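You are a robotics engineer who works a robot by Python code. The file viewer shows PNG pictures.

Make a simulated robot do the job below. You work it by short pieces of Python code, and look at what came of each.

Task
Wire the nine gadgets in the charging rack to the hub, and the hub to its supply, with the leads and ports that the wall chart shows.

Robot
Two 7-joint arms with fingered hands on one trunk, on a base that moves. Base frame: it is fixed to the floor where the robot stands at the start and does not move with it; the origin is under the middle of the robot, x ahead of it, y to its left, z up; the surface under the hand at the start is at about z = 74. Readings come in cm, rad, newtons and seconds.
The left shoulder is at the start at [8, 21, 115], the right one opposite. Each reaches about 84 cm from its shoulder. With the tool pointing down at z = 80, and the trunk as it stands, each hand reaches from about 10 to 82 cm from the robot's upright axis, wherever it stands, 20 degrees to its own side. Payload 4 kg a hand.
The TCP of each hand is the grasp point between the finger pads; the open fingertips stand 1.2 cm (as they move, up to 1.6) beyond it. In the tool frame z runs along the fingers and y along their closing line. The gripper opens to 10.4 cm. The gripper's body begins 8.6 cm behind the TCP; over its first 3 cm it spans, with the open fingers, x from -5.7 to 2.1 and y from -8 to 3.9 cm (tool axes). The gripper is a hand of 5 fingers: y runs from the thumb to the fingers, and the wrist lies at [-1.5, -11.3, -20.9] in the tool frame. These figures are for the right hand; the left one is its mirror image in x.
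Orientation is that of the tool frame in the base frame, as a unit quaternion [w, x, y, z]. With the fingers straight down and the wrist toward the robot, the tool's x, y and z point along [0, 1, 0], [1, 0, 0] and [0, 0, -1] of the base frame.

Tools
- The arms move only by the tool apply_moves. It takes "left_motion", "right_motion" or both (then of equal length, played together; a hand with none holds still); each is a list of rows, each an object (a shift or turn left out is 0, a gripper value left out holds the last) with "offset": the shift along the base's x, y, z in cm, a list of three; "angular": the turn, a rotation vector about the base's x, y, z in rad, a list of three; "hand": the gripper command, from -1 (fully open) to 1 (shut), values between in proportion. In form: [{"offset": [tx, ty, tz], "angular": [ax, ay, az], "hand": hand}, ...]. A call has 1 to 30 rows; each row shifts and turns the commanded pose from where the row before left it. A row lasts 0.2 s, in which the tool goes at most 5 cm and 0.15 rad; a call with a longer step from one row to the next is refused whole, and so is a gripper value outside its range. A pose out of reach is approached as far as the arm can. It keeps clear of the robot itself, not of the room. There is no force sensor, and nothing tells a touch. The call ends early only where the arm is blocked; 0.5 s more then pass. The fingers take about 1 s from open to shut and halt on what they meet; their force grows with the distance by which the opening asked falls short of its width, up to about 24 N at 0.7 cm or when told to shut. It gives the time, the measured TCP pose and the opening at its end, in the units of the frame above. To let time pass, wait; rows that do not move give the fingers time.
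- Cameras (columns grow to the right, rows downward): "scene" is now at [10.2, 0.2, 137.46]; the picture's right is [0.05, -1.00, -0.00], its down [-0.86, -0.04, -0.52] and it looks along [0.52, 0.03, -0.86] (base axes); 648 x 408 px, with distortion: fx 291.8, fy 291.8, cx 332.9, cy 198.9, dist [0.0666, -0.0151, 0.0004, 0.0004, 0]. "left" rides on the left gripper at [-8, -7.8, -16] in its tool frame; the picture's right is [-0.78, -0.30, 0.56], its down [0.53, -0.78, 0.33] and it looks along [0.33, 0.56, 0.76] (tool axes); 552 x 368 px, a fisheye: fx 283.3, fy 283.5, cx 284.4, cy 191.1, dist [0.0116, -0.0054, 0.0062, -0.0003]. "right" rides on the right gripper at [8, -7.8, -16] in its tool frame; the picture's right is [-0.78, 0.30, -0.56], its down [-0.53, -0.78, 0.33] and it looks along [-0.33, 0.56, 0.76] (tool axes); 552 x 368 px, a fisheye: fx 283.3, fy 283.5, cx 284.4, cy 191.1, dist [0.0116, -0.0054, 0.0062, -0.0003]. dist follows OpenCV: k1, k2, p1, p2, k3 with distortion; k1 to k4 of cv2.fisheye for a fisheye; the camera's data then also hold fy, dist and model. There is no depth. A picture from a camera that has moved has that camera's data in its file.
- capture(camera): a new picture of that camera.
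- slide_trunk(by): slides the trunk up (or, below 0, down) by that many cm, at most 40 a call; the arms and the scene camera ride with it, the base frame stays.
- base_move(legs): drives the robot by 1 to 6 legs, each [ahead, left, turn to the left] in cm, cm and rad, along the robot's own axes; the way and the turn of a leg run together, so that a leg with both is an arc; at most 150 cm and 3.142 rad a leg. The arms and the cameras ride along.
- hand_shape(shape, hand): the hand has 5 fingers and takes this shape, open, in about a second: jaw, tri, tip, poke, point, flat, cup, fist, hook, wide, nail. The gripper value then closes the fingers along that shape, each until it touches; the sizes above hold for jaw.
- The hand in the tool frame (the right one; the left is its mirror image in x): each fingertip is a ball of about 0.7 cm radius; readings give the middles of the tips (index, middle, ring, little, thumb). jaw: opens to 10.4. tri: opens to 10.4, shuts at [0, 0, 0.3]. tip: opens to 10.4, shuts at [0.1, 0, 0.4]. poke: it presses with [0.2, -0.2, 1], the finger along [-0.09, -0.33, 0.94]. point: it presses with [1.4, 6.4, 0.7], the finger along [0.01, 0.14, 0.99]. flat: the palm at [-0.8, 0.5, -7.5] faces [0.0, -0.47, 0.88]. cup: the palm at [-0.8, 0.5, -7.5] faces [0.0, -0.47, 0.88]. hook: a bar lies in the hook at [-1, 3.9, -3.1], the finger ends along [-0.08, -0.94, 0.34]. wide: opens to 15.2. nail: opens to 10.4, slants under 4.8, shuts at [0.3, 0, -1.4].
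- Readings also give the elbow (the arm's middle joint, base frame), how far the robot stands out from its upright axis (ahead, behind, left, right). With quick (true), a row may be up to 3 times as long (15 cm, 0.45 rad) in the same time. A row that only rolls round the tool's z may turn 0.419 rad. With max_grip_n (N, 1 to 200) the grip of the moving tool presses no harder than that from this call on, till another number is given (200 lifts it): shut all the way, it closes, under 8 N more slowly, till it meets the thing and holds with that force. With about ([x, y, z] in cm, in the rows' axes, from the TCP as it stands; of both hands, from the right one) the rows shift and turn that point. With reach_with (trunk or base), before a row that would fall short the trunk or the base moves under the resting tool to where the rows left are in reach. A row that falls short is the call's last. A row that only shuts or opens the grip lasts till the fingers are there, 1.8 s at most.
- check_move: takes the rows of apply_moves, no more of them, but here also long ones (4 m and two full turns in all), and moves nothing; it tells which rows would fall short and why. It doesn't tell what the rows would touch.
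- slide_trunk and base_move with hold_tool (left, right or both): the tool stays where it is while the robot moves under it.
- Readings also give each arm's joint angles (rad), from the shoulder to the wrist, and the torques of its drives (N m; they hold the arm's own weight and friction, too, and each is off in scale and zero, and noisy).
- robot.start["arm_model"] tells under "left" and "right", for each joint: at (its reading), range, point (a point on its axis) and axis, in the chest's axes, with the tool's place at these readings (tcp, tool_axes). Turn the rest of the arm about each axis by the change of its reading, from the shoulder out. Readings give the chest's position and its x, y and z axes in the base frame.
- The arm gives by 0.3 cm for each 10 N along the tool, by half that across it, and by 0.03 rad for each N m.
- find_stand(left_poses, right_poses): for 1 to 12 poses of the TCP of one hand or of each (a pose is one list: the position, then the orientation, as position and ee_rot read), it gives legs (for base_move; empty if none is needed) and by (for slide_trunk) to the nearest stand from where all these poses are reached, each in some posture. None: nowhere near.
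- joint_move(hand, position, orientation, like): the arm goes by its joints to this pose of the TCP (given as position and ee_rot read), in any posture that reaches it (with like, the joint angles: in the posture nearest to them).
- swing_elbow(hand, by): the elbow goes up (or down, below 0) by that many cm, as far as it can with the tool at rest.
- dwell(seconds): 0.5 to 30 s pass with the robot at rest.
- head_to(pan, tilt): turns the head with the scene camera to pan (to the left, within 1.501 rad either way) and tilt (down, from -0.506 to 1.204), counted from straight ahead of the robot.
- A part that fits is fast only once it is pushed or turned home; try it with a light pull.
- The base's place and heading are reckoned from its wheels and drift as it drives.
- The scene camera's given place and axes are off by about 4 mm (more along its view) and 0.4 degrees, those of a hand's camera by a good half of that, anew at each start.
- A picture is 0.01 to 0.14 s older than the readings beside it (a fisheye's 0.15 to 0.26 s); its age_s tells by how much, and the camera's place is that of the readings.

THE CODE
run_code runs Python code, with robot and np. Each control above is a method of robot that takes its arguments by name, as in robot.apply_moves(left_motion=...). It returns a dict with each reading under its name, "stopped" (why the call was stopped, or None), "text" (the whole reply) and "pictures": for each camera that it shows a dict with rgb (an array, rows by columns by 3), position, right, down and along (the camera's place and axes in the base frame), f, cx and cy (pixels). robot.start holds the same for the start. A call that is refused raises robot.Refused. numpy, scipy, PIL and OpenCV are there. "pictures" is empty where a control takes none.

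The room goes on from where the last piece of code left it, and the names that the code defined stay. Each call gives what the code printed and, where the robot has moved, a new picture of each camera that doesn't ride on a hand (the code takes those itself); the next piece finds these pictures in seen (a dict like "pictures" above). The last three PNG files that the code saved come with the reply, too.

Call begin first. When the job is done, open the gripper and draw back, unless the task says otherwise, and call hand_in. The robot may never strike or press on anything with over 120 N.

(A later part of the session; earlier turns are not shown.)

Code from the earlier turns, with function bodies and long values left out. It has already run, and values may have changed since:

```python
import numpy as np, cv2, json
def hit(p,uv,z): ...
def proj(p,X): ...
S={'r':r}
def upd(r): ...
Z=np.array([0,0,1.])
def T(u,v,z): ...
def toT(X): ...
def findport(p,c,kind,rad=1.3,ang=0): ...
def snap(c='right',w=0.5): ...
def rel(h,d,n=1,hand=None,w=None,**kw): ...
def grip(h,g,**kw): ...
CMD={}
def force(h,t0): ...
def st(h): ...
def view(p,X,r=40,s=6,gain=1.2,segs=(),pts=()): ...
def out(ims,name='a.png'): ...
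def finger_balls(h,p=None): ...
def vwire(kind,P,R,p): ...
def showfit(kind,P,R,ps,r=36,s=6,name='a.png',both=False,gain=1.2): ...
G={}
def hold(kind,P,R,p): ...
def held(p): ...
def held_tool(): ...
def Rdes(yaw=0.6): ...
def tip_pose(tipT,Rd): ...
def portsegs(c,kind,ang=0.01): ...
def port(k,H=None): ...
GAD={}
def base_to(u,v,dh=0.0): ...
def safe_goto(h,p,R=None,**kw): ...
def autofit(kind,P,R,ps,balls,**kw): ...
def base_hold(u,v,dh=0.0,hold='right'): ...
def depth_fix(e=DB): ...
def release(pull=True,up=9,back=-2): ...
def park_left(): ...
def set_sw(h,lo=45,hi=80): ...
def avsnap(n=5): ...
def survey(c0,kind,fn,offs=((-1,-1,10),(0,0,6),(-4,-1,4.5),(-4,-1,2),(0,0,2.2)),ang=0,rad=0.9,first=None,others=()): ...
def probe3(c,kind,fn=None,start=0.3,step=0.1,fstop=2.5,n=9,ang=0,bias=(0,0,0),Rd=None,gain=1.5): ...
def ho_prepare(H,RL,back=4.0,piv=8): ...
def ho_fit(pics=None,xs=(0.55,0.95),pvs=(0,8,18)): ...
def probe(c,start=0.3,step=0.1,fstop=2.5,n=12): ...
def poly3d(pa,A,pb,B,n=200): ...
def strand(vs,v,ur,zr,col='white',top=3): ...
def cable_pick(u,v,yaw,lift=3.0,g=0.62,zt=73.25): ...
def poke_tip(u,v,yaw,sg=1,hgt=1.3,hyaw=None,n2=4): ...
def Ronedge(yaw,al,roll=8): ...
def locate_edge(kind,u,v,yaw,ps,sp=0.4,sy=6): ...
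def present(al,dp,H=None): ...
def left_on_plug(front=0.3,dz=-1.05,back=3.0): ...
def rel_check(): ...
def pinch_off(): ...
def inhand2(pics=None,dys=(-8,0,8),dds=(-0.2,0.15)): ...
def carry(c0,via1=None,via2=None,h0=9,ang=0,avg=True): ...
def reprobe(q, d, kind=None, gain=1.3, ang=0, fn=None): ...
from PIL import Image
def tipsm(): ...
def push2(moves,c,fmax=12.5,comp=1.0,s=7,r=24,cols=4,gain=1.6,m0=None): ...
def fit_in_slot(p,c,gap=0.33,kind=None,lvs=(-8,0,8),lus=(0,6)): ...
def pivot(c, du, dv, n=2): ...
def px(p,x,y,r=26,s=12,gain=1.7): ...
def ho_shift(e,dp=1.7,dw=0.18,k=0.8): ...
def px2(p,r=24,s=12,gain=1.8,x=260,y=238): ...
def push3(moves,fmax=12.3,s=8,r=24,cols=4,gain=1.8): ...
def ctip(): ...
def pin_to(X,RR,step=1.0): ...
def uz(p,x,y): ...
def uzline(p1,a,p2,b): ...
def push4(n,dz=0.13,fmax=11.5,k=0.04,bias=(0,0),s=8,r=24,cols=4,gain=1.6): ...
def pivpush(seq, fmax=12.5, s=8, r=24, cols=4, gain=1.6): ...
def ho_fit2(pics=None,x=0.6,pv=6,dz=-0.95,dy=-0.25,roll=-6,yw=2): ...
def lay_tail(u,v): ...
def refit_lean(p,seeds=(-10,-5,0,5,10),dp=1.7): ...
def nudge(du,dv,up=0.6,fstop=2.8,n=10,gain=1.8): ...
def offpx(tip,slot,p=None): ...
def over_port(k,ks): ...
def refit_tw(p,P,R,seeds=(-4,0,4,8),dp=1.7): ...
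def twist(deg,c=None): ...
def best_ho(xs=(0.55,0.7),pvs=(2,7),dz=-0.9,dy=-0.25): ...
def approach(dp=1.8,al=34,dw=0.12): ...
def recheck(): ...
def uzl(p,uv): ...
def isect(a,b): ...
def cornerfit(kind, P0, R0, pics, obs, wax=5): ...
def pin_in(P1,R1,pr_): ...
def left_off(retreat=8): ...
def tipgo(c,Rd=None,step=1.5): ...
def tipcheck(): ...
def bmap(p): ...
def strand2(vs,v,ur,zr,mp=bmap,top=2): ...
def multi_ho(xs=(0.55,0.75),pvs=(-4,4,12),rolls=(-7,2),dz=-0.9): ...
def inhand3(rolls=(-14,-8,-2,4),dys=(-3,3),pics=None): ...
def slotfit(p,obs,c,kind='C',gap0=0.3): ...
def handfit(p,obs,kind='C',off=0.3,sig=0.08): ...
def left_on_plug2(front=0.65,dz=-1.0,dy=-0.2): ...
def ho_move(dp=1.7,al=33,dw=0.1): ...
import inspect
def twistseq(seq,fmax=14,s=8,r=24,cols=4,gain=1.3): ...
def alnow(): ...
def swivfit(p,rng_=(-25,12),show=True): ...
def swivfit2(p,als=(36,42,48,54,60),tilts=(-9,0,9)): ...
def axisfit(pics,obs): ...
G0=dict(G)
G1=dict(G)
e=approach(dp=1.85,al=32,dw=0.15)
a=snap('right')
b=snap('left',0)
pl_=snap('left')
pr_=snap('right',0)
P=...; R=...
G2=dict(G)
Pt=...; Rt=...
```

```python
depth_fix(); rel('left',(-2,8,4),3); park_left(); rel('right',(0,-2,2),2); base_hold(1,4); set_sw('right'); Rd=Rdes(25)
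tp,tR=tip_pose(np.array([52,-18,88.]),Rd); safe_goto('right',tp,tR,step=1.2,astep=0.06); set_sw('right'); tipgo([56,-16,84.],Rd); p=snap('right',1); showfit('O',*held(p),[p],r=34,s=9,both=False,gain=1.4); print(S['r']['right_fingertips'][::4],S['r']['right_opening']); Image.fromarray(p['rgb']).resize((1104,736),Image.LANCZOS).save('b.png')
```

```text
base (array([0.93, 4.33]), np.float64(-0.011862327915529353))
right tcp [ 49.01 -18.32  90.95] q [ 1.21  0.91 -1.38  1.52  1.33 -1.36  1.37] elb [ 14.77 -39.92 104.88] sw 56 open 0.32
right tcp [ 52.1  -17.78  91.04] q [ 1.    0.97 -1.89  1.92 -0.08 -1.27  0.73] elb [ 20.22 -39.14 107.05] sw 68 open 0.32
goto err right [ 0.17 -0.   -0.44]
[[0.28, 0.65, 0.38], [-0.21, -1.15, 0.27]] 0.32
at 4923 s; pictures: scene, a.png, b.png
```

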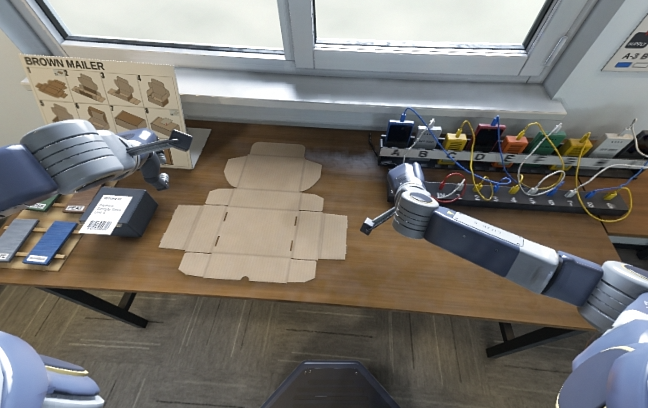

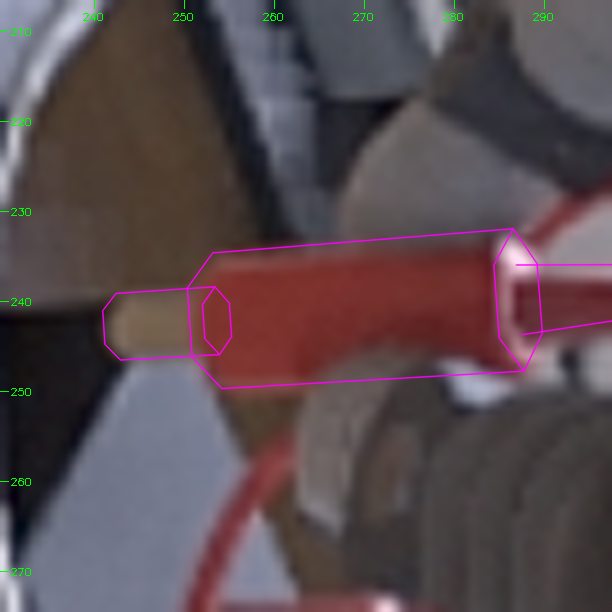

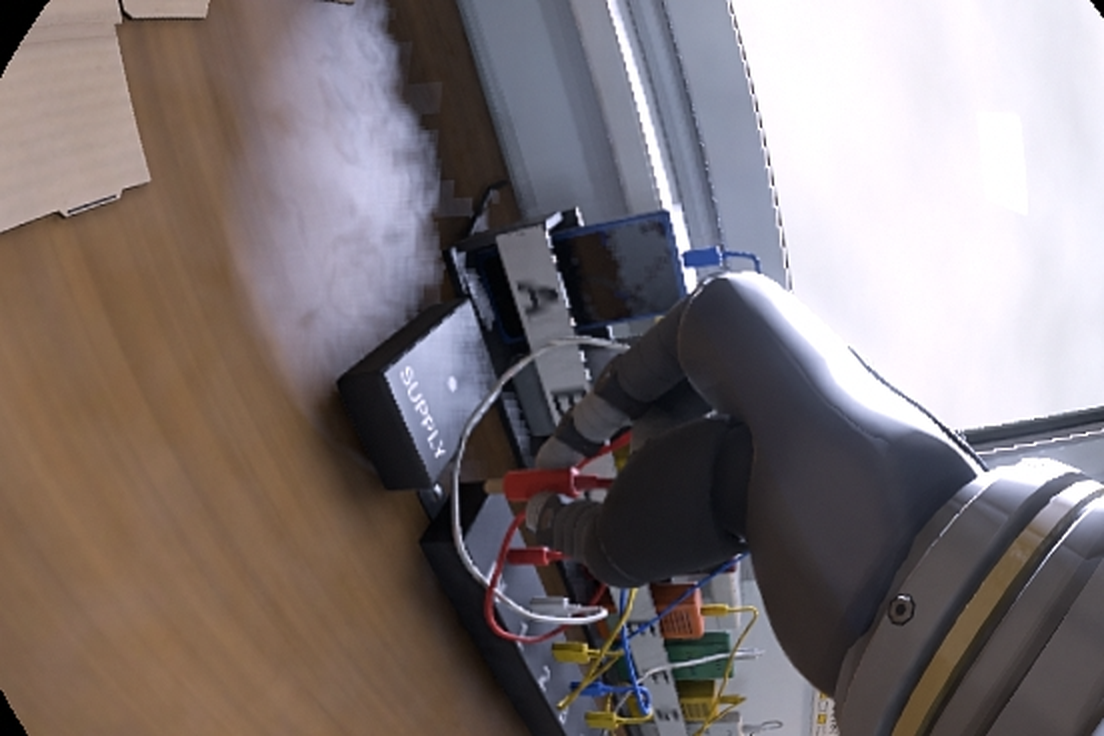

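```python
cSU=toT(hit(p,(226,191.7),77.05)[0]); print(cSU); ps=[p]; ims=[]
for d in [(-6,1.5,6),(-3.5,1.5,4.5),(-1.3,1,3.4),(0,0.2,2.6)]:
    rel('right',cSU+d-ctip(),3); q=snap('right',0.7); ps.append(q); r=findport(q,cSU,'O',0.7,0); print(r); ims.append(view(q,T(*cSU)+Z*1.6,40,4,1.2,segs=[(portsegs(r[0],'O',0),(0,255,0)),(vwire('O',*held(q),q),(255,0,255))]))
out([ims]); cSU=r[0]; st('right'); print(S['r']['right_fingertips'][::4])
```

```text
[ 66.67 -16.91  77.05]
(array([ 66.45, -17.09,  77.05]), 8.103598594665527)
(array([ 66.58, -17.1 ,  77.05]), 13.177764892578125)
(array([ 66.65, -17.28,  77.05]), 27.532129287719727)
(array([ 66.59, -17.05,  77.05]), 31.456167221069336)
right tcp [ 66.56 -16.56  82.73] q [ 0.55  0.96 -1.66  1.16 -0.05 -0.88  0.8 ] elb [ 28.36 -31.72 106.55] sw 73 open 0.32
[[0.28, 0.65, 0.38], [-0.21, -1.15, 0.27]]
at 4933 s; pictures: scene, a.png
```

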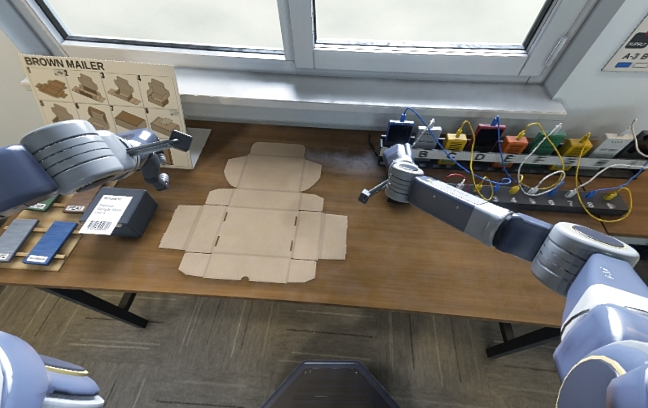

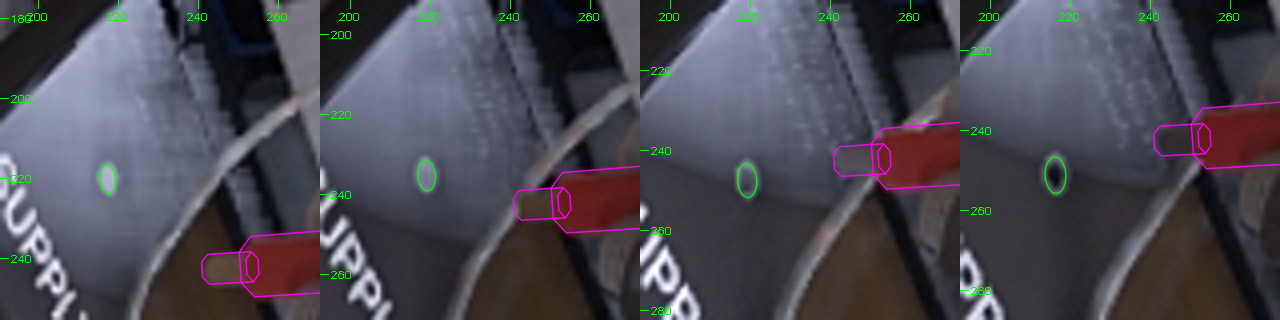

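```python
q=probe3(cSU,'O',fn=findport,Rd=Rd,start=0.3,n=7,fstop=1.3,bias=(0.05,-0.06,0)); print(force('right',S['t0']),S['r']['right_fingertips'][::4])
```

```text
pic-CMD sd [0.07 0.08 0.02] local [ 0.03 -0.1   0.  ] 21 tilt [ 0.01  0.01 -1.  ]
[[ 0.2   0.1   0.   -0.1  -0.2 ]
 [ 0.38  0.34  0.22  0.85  4.78]]
[-1.44  0.51  4.78] [[0.28, 0.65, 0.38], [-0.21, -1.15, 0.27]]
at 4952 s; pictures: scene, a.png
```

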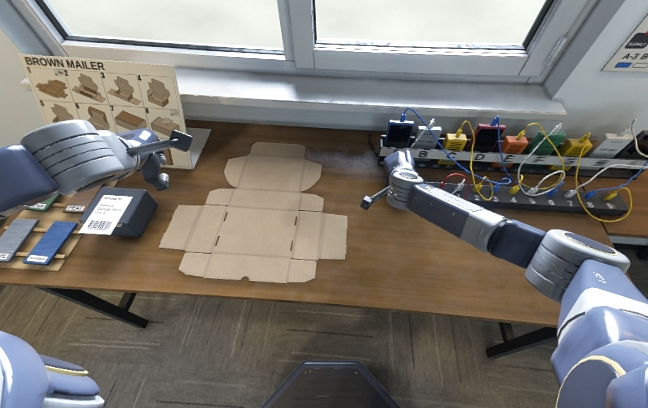

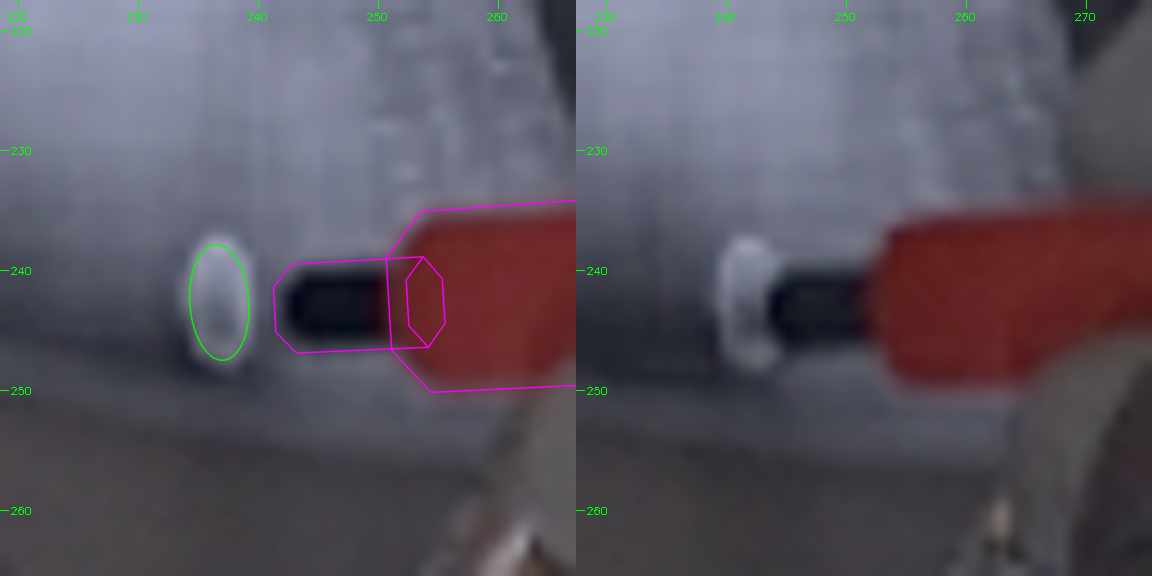

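```python
d=offpx((245.1,243.1),(242.2,242.8)); nudge(d[0]*0.92,d[1]*0.92,up=0.6,n=9,fstop=2.2,gain=1.6); print(S['r']['right_fingertips'][::4])
```

```text
slot-tip [-0.31  0.31  0.  ]
[[ 0.35  0.25  0.15  0.05 -0.05]
 [ 0.59 -0.18  0.35  1.89  2.64]] [0.21 0.32 2.64]
[[0.28, 0.65, 0.38], [-0.21, -1.15, 0.27]]
at 4961 s; pictures: scene, a.png
```

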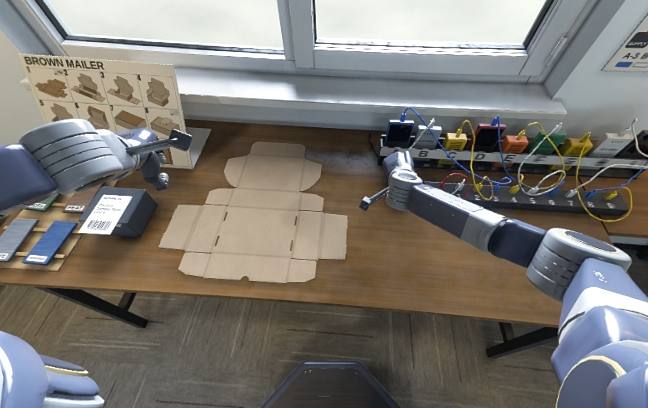

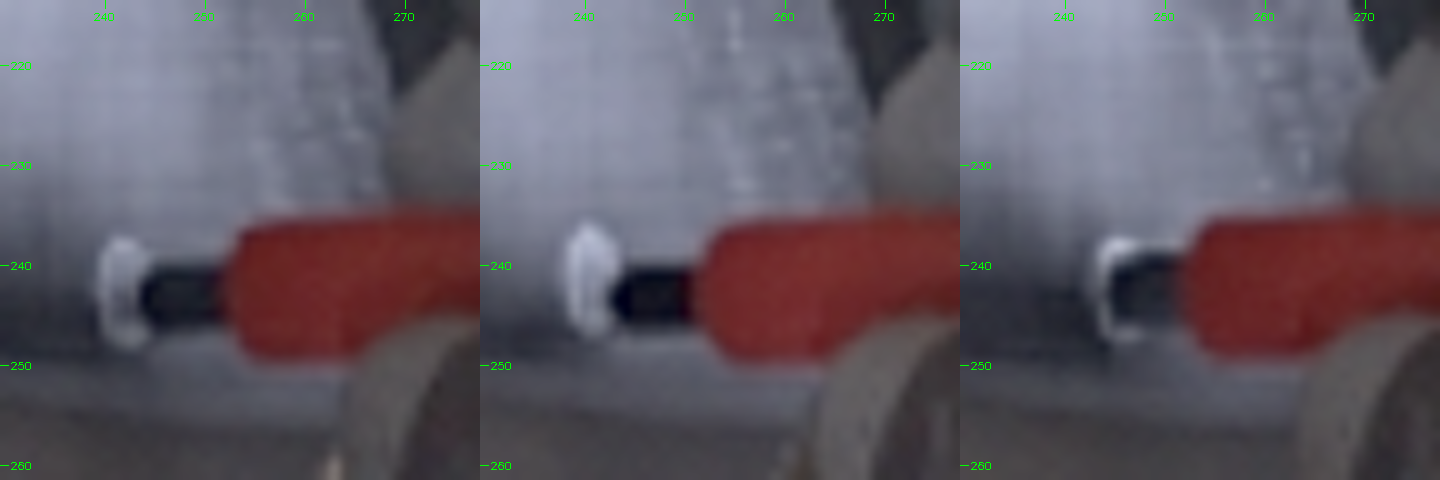

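```python
push3([(0,0,-0.13)]*4,fmax=6.5,gain=1.6)
```

```text
[[ 0.4 -0.5  0.1 -1.1]
 [ 0.3  0.5  0.4  0.6]
 [ 3.3  5.1  5.5  7.2]] thumb [-0.31, -1.19, 0.29] idx [0.28, 0.65, 0.38]
at 4965 s; pictures: scene, a.png
```

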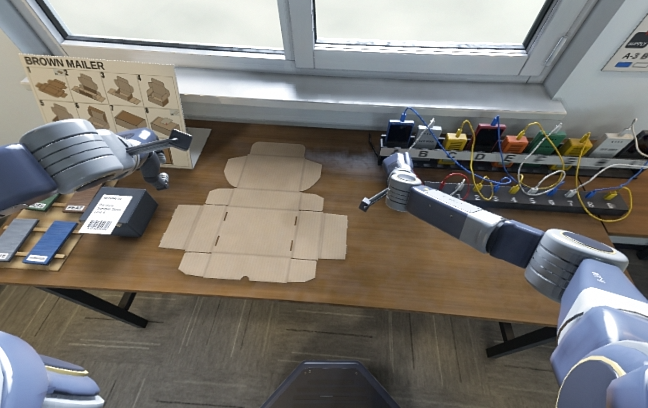

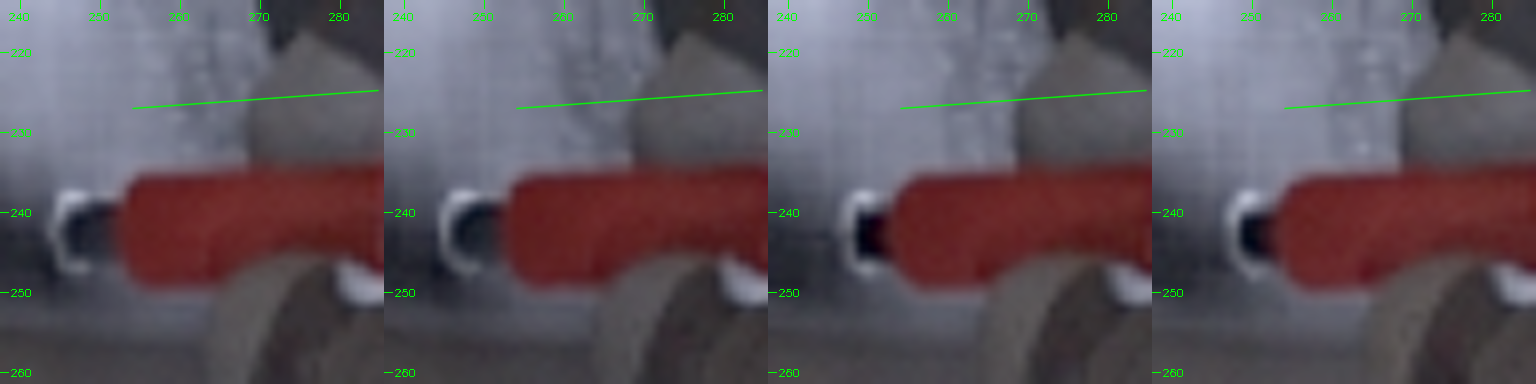

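```python
pivpush([(-0.6,0.2,0.11)]*4,fmax=11.5,gain=1.6,cols=4)
```

```text
[[-1.4 -0.5 -0.9 -0.7]
 [ 0.8  0.7  0.9  0.9]
 [ 8.1  8.1 10.4 10.6]] thumb [-0.41, -1.23, 0.32] idx [0.26, 0.79, 0.49]
at 4969 s; pictures: scene, a.png
```

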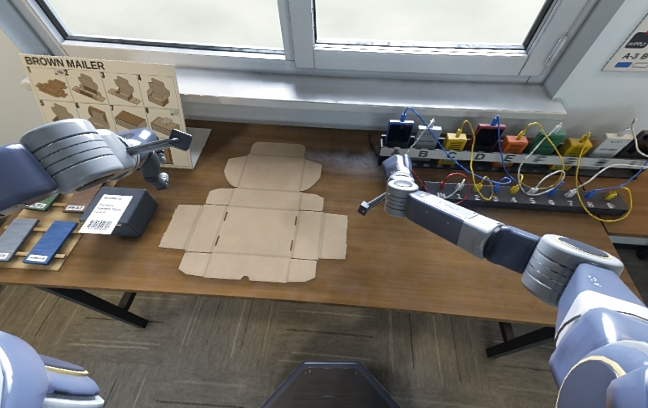

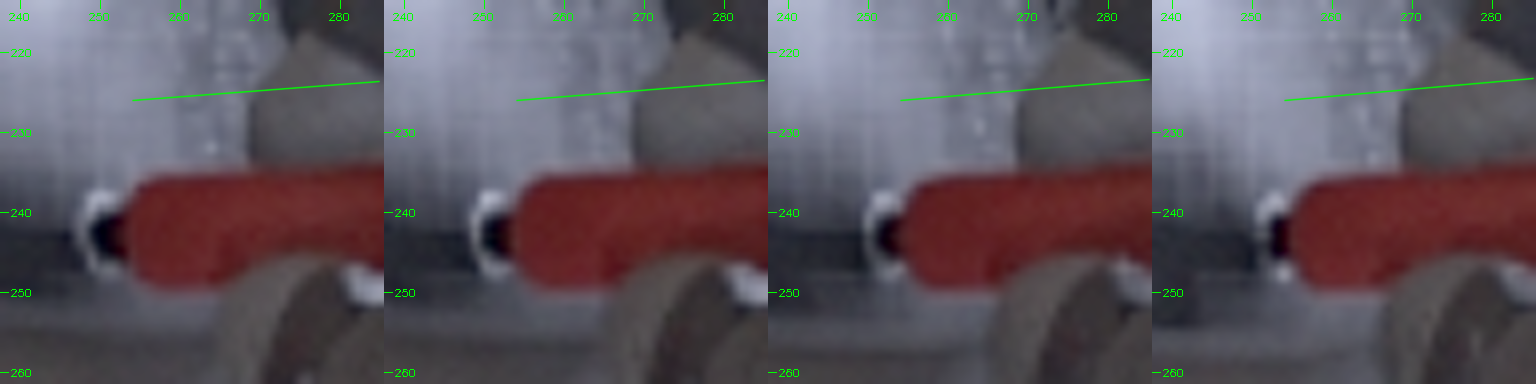

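```python
pivpush([(-0.3,0.3,0.09)]*3,fmax=12.3,gain=1.6,cols=3)
```

```text
[[-1.1  0.4  0.9]
 [ 0.9  0.8  0.9]
 [11.1  9.1  9.3]] thumb [-0.39, -1.18, 0.14] idx [0.26, 0.79, 0.49]
at 4972 s; pictures: scene, a.png
```

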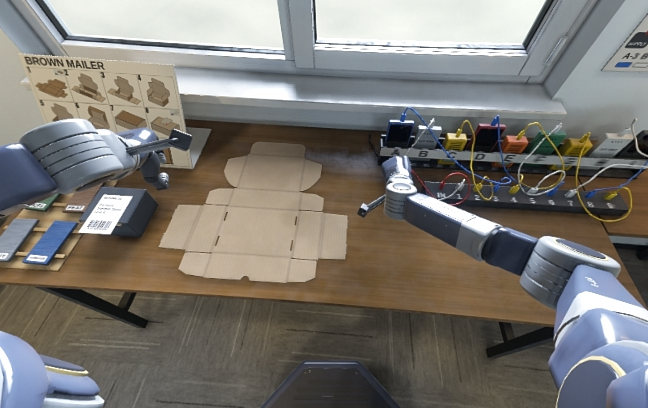

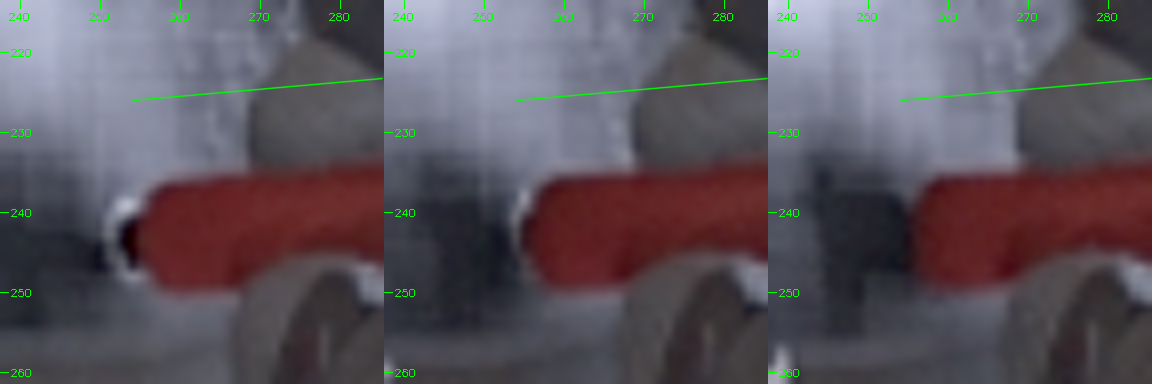

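```python
push3([(0.01,0.02,-0.09)]*3,fmax=11,gain=1.6,cols=3)
```

```text
[[0.5 0.  0.7]
 [0.8 0.3 0.6]
 [8.9 9.7 9.9]] thumb [-0.39, -1.18, 0.14] idx [0.26, 0.79, 0.49]
at 4974 s; pictures: scene, a.png
```

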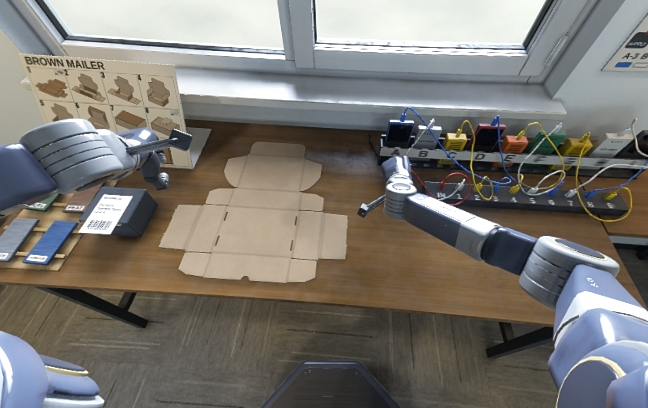

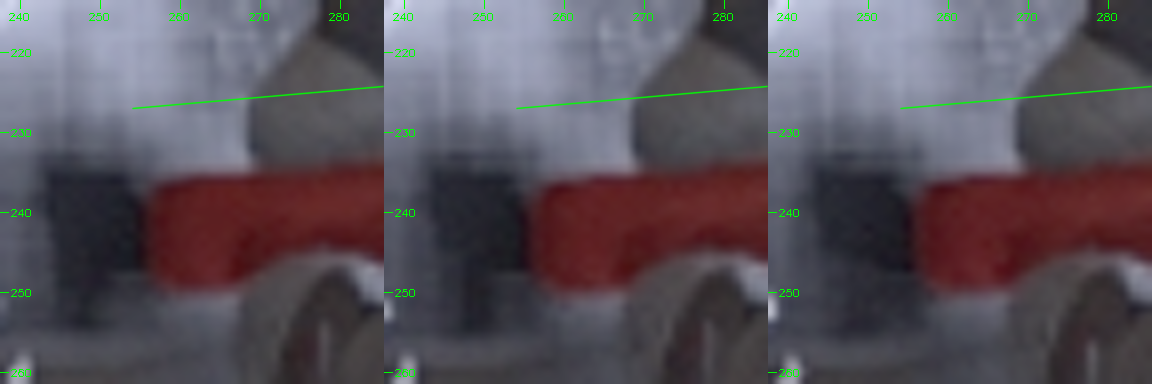

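```python
push3([(0,0,-0.09)]*3,fmax=11.3,gain=1.6,cols=3)
```

```text
[[ 0.5]
 [ 0.8]
 [11.5]] thumb [-0.39, -1.18, 0.14] idx [0.26, 0.79, 0.49]
at 4975 s; pictures: scene, a.png
```

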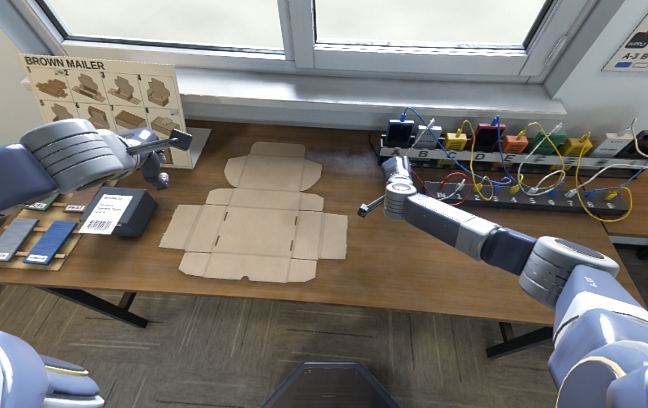

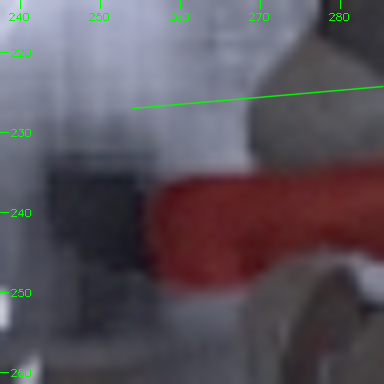

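```python
p=release(pull=True,up=6,back=-2); Image.fromarray(p['rgb']).resize((1104,736),Image.LANCZOS).save('b.png')
```

```text
pull [6.9, 6.1, 3.1, 0.4, -3.3]
at 4985 s; pictures: scene, a.png, b.png
```

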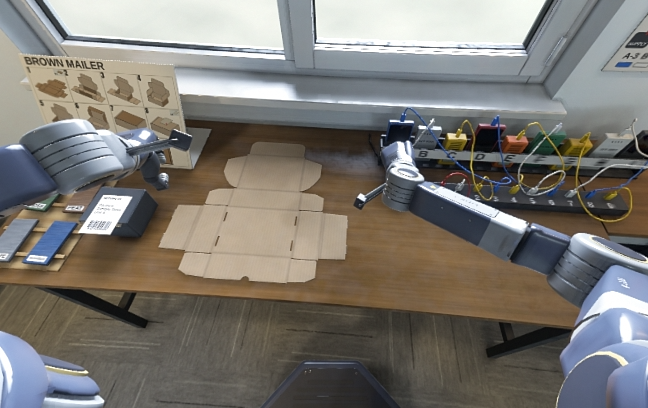

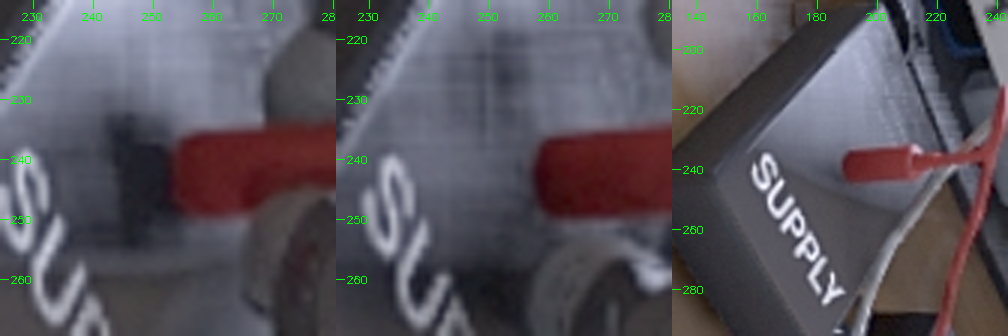

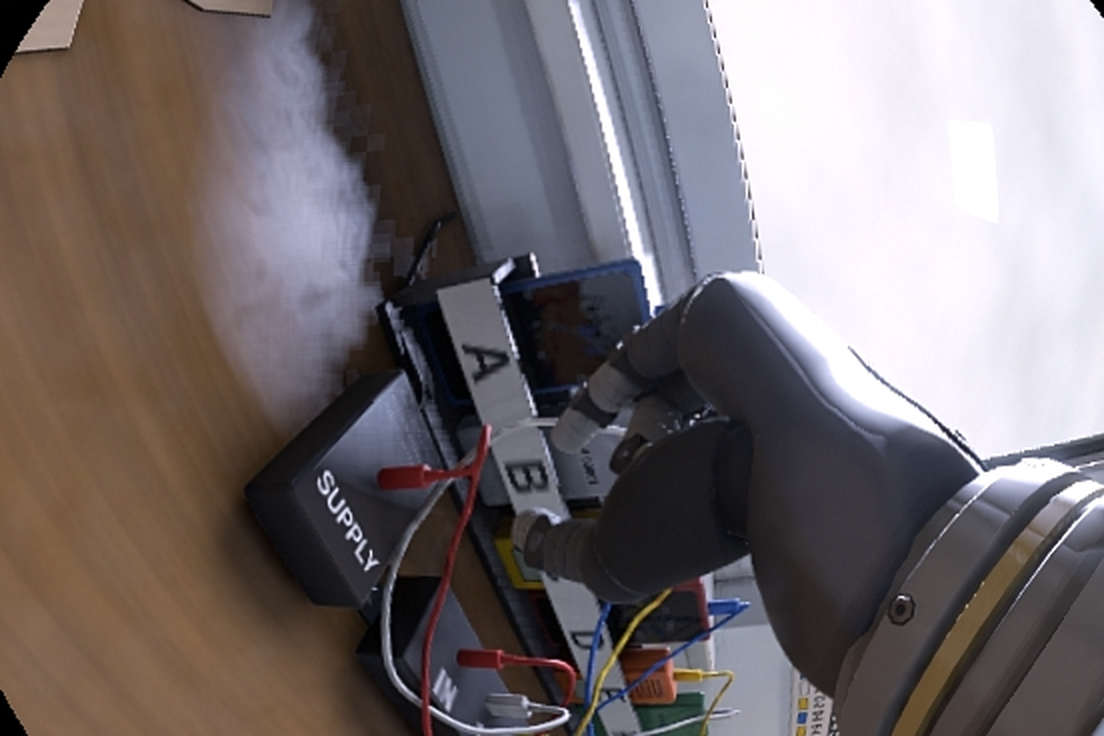

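```python
rel('right',(-12,3,3),6); RI=CMD['right'][1].copy(); print(toT(CMD['right'][0])); off=np.array([-0.5,-1.25,-0.1])
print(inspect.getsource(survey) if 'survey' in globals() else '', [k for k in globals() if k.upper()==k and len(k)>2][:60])
def insp(p,X,r=22,s=9,gain=1.5,lab=''):
    X=T(*X); uv=proj(p,np.array([X,X+Z])); d=uv[1]-uv[0]; ang=np.degrees(np.arctan2(d[1],d[0]))+90
    M=cv2.getRotationMatrix2D(tuple(map(float,uv[0])),ang,s); M[:,2]+=np.array([r*s,r*s*1.25])-uv[0]
    a=cv2.warpAffine(p['rgb'],M,(2*r*s,2*r*s),flags=cv2.INTER_CUBIC); a=np.clip(255*(a/255.)**(1/gain),0,255).astype(np.uint8)
    cv2.putText(a,lab,(5,22),cv2.FONT_HERSHEY_SIMPLEX,0.7,(0,255,0),2); return a
safe_goto('right',T(52,-24,86),step=2); safe_goto('right',T(51,-30,78.5),step=1.5); set_sw('right'); p=snap('right',0.8)
Image.fromarray(np.rot90(p['rgb'])).resize((920,1380),Image.LANCZOS).save('b.png')
out([insp(p,x,lab=l) for x,l in [(cSU,'SUP'),(port(0)+off,'IN'),(port(1)+off,'1'),(port(2)+off,'2')]])
```

```text
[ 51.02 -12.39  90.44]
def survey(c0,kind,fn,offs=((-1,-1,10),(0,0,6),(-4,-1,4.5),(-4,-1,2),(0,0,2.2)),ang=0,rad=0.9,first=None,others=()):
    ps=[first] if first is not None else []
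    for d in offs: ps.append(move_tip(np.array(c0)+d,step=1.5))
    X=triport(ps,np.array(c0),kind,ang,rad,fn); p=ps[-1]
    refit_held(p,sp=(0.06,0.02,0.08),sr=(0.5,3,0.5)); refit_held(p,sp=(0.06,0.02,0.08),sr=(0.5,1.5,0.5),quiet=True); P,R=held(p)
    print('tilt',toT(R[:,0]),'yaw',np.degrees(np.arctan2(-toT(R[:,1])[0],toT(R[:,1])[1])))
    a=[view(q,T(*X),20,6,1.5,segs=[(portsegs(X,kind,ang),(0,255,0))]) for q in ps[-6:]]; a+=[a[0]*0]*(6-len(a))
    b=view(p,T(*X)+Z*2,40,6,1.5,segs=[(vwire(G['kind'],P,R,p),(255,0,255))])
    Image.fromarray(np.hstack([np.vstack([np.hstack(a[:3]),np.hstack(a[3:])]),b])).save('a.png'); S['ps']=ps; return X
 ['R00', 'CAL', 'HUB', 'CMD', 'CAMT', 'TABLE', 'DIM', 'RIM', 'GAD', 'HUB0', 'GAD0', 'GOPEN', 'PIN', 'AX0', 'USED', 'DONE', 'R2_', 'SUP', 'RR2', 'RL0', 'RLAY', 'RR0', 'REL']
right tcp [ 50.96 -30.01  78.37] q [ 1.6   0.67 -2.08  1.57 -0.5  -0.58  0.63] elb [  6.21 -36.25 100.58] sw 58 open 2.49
at 4992 s; pictures: scene, b.png, a.png
```

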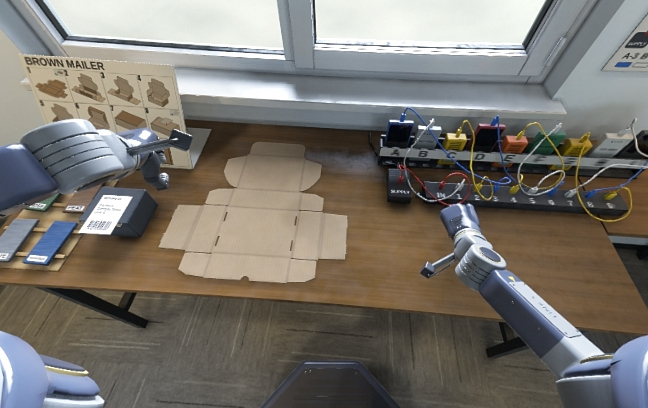

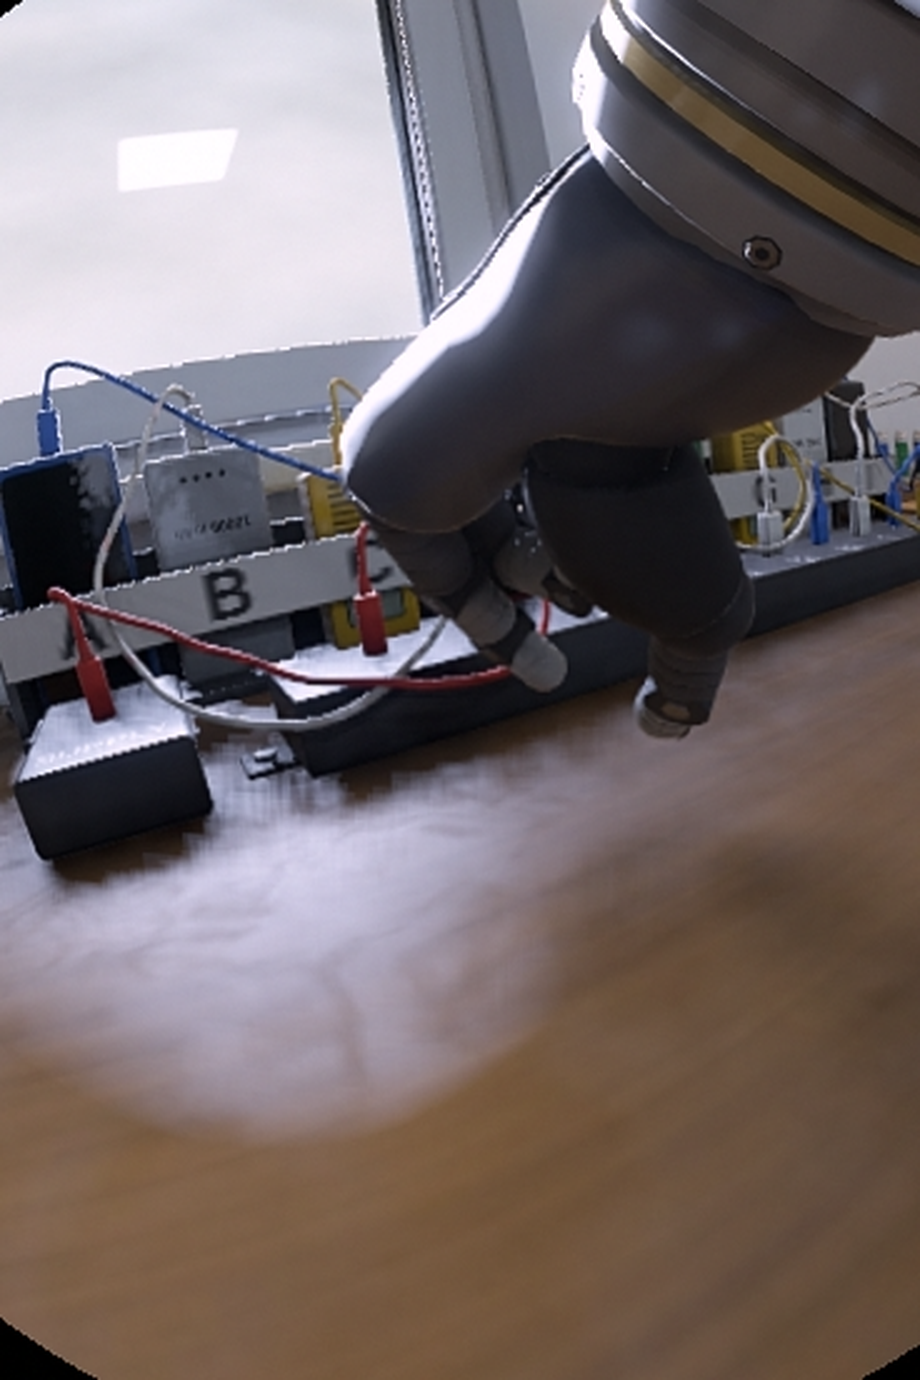

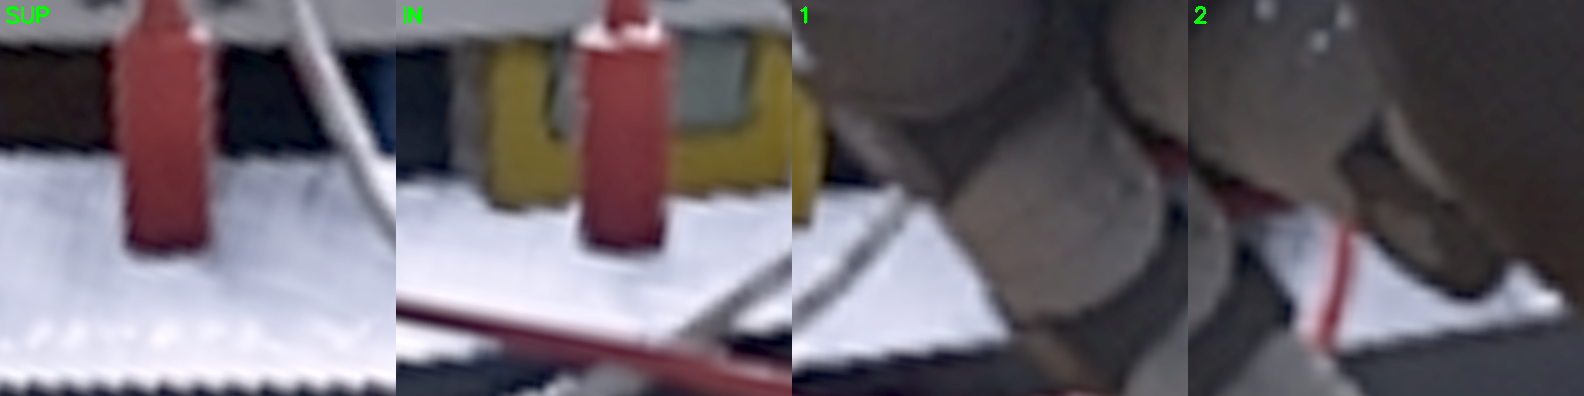

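```python
safe_goto('right',T(50,-30,80),step=1.5); INS={}; ims=[]
for bv,ks in [(-8,(1,2,3)),(-23,(4,5,6))]:
    base_to(1,bv); p=snap('right',0.8); INS[bv]=p; print(toT(CMD['right'][0])); ims.append([insp(p,port(k)+off,lab=str(k)) for k in ks])
out(ims)
```

```text
base (array([ 1.13, -8.35]), np.float64(0.005137672084470635))
[ 50.66 -41.94  80.  ]
base (array([  1.13, -23.67]), np.float64(0.00013767208447063028))
[ 50.15 -57.46  79.95]
at 4998 s; pictures: scene, a.png
```

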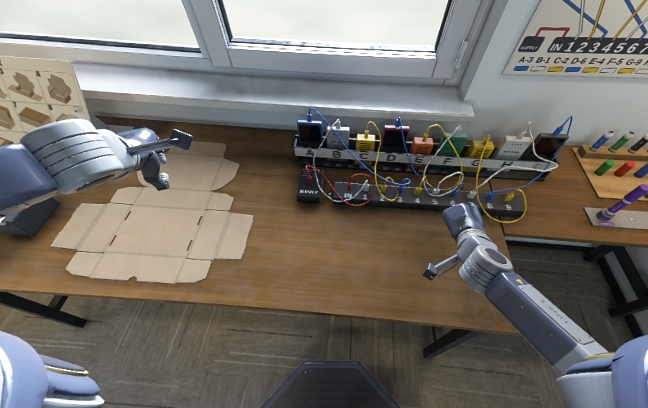

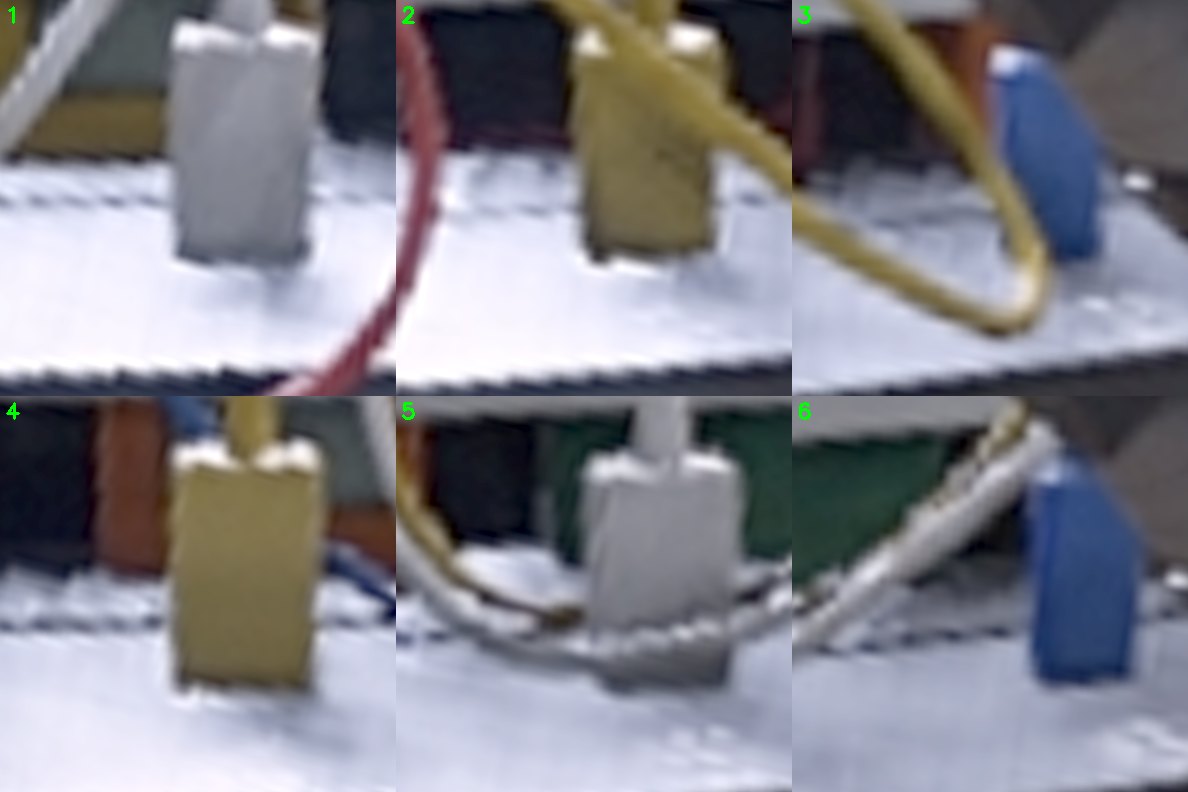

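```python
rel('right',(-1.5,0,2),2); base_to(1,-42); p=snap('right',0.8); INS[-42]=p; print(toT(CMD['right'][0]),GAD)
out([insp(p,port(k)+off,lab=str(k)) for k in (6,7,8,9)]); Image.fromarray(np.rot90(p['rgb'])).resize((920,1380),Image.LANCZOS).crop((0,200,920,900)).save('b.png')
```

```text
base (array([  0.85, -41.5 ]), np.float64(-0.004862327915529346))
[ 48.44 -75.36  81.93] {'A': array([ 78.42, -10.59,  89.64]), 'B': array([ 78.07, -19.04,  88.2 ]), 'C': array([ 77.66, -27.59,  85.58]), 'D': array([ 78.5 , -36.16,  89.43]), 'E': array([ 77.59, -44.69,  85.37]), 'F': array([ 78.03, -53.06,  88.12]), 'G': array([ 77.61, -61.61,  85.59]), 'H': array([ 78.87, -71.34,  86.23]), 'I': array([ 78.73, -79.35,  89.07])}
at 5002 s; pictures: scene, a.png, b.png
```

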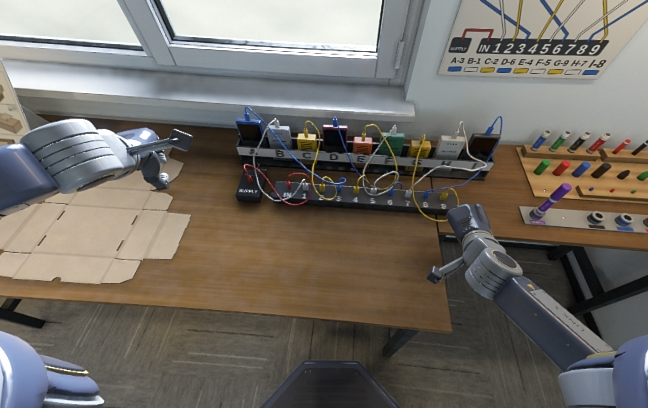

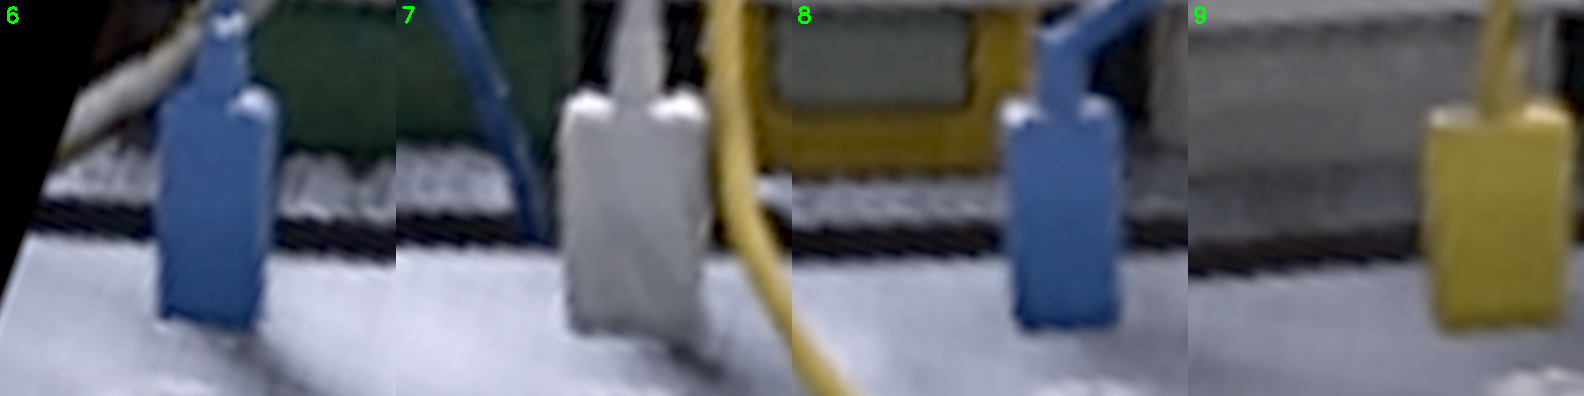

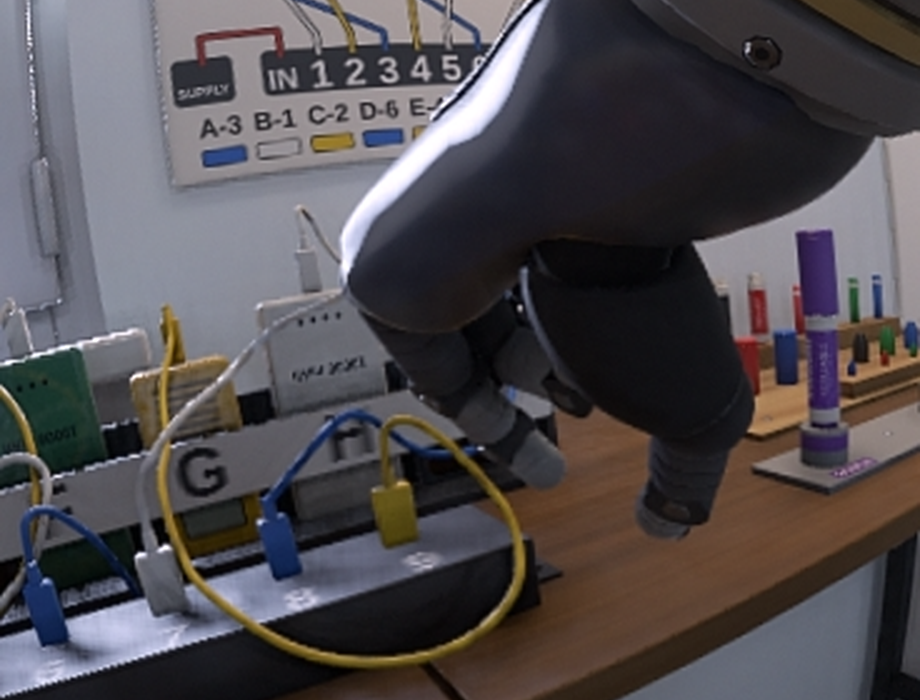

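```python
safe_goto('right',T(50,-78,96),step=3); safe_goto('right',T(61,-85,95.5),step=2.5); set_sw('right')
GZ=dict(zip('ABCDEFGHI',(89.6,88.2,85.6,89.4,85.4,88.1,85.6,88.2,89.1))); GP={k:np.array([78.2-0.36*i,-16.9-8.5*i,GZ[k]]) for i,k in enumerate('ABCDEFGHI')}
p=snap('right',0.8); INS['g3']=p; out([insp(p,GP[k],r=28,s=8,lab=k) for k in 'GHI']); Image.fromarray(np.rot90(p['rgb'])).resize((920,1380),Image.LANCZOS).crop((0,300,920,1000)).save('b.png')
```

```text
right tcp [ 61.18 -85.04  95.46] q [ 1.28  1.06 -1.53  1.52  0.41 -0.68  0.05] elb [ 14.21 -88.04 108.88] sw 67 open 2.49
at 5008 s; pictures: scene, a.png, b.png
```

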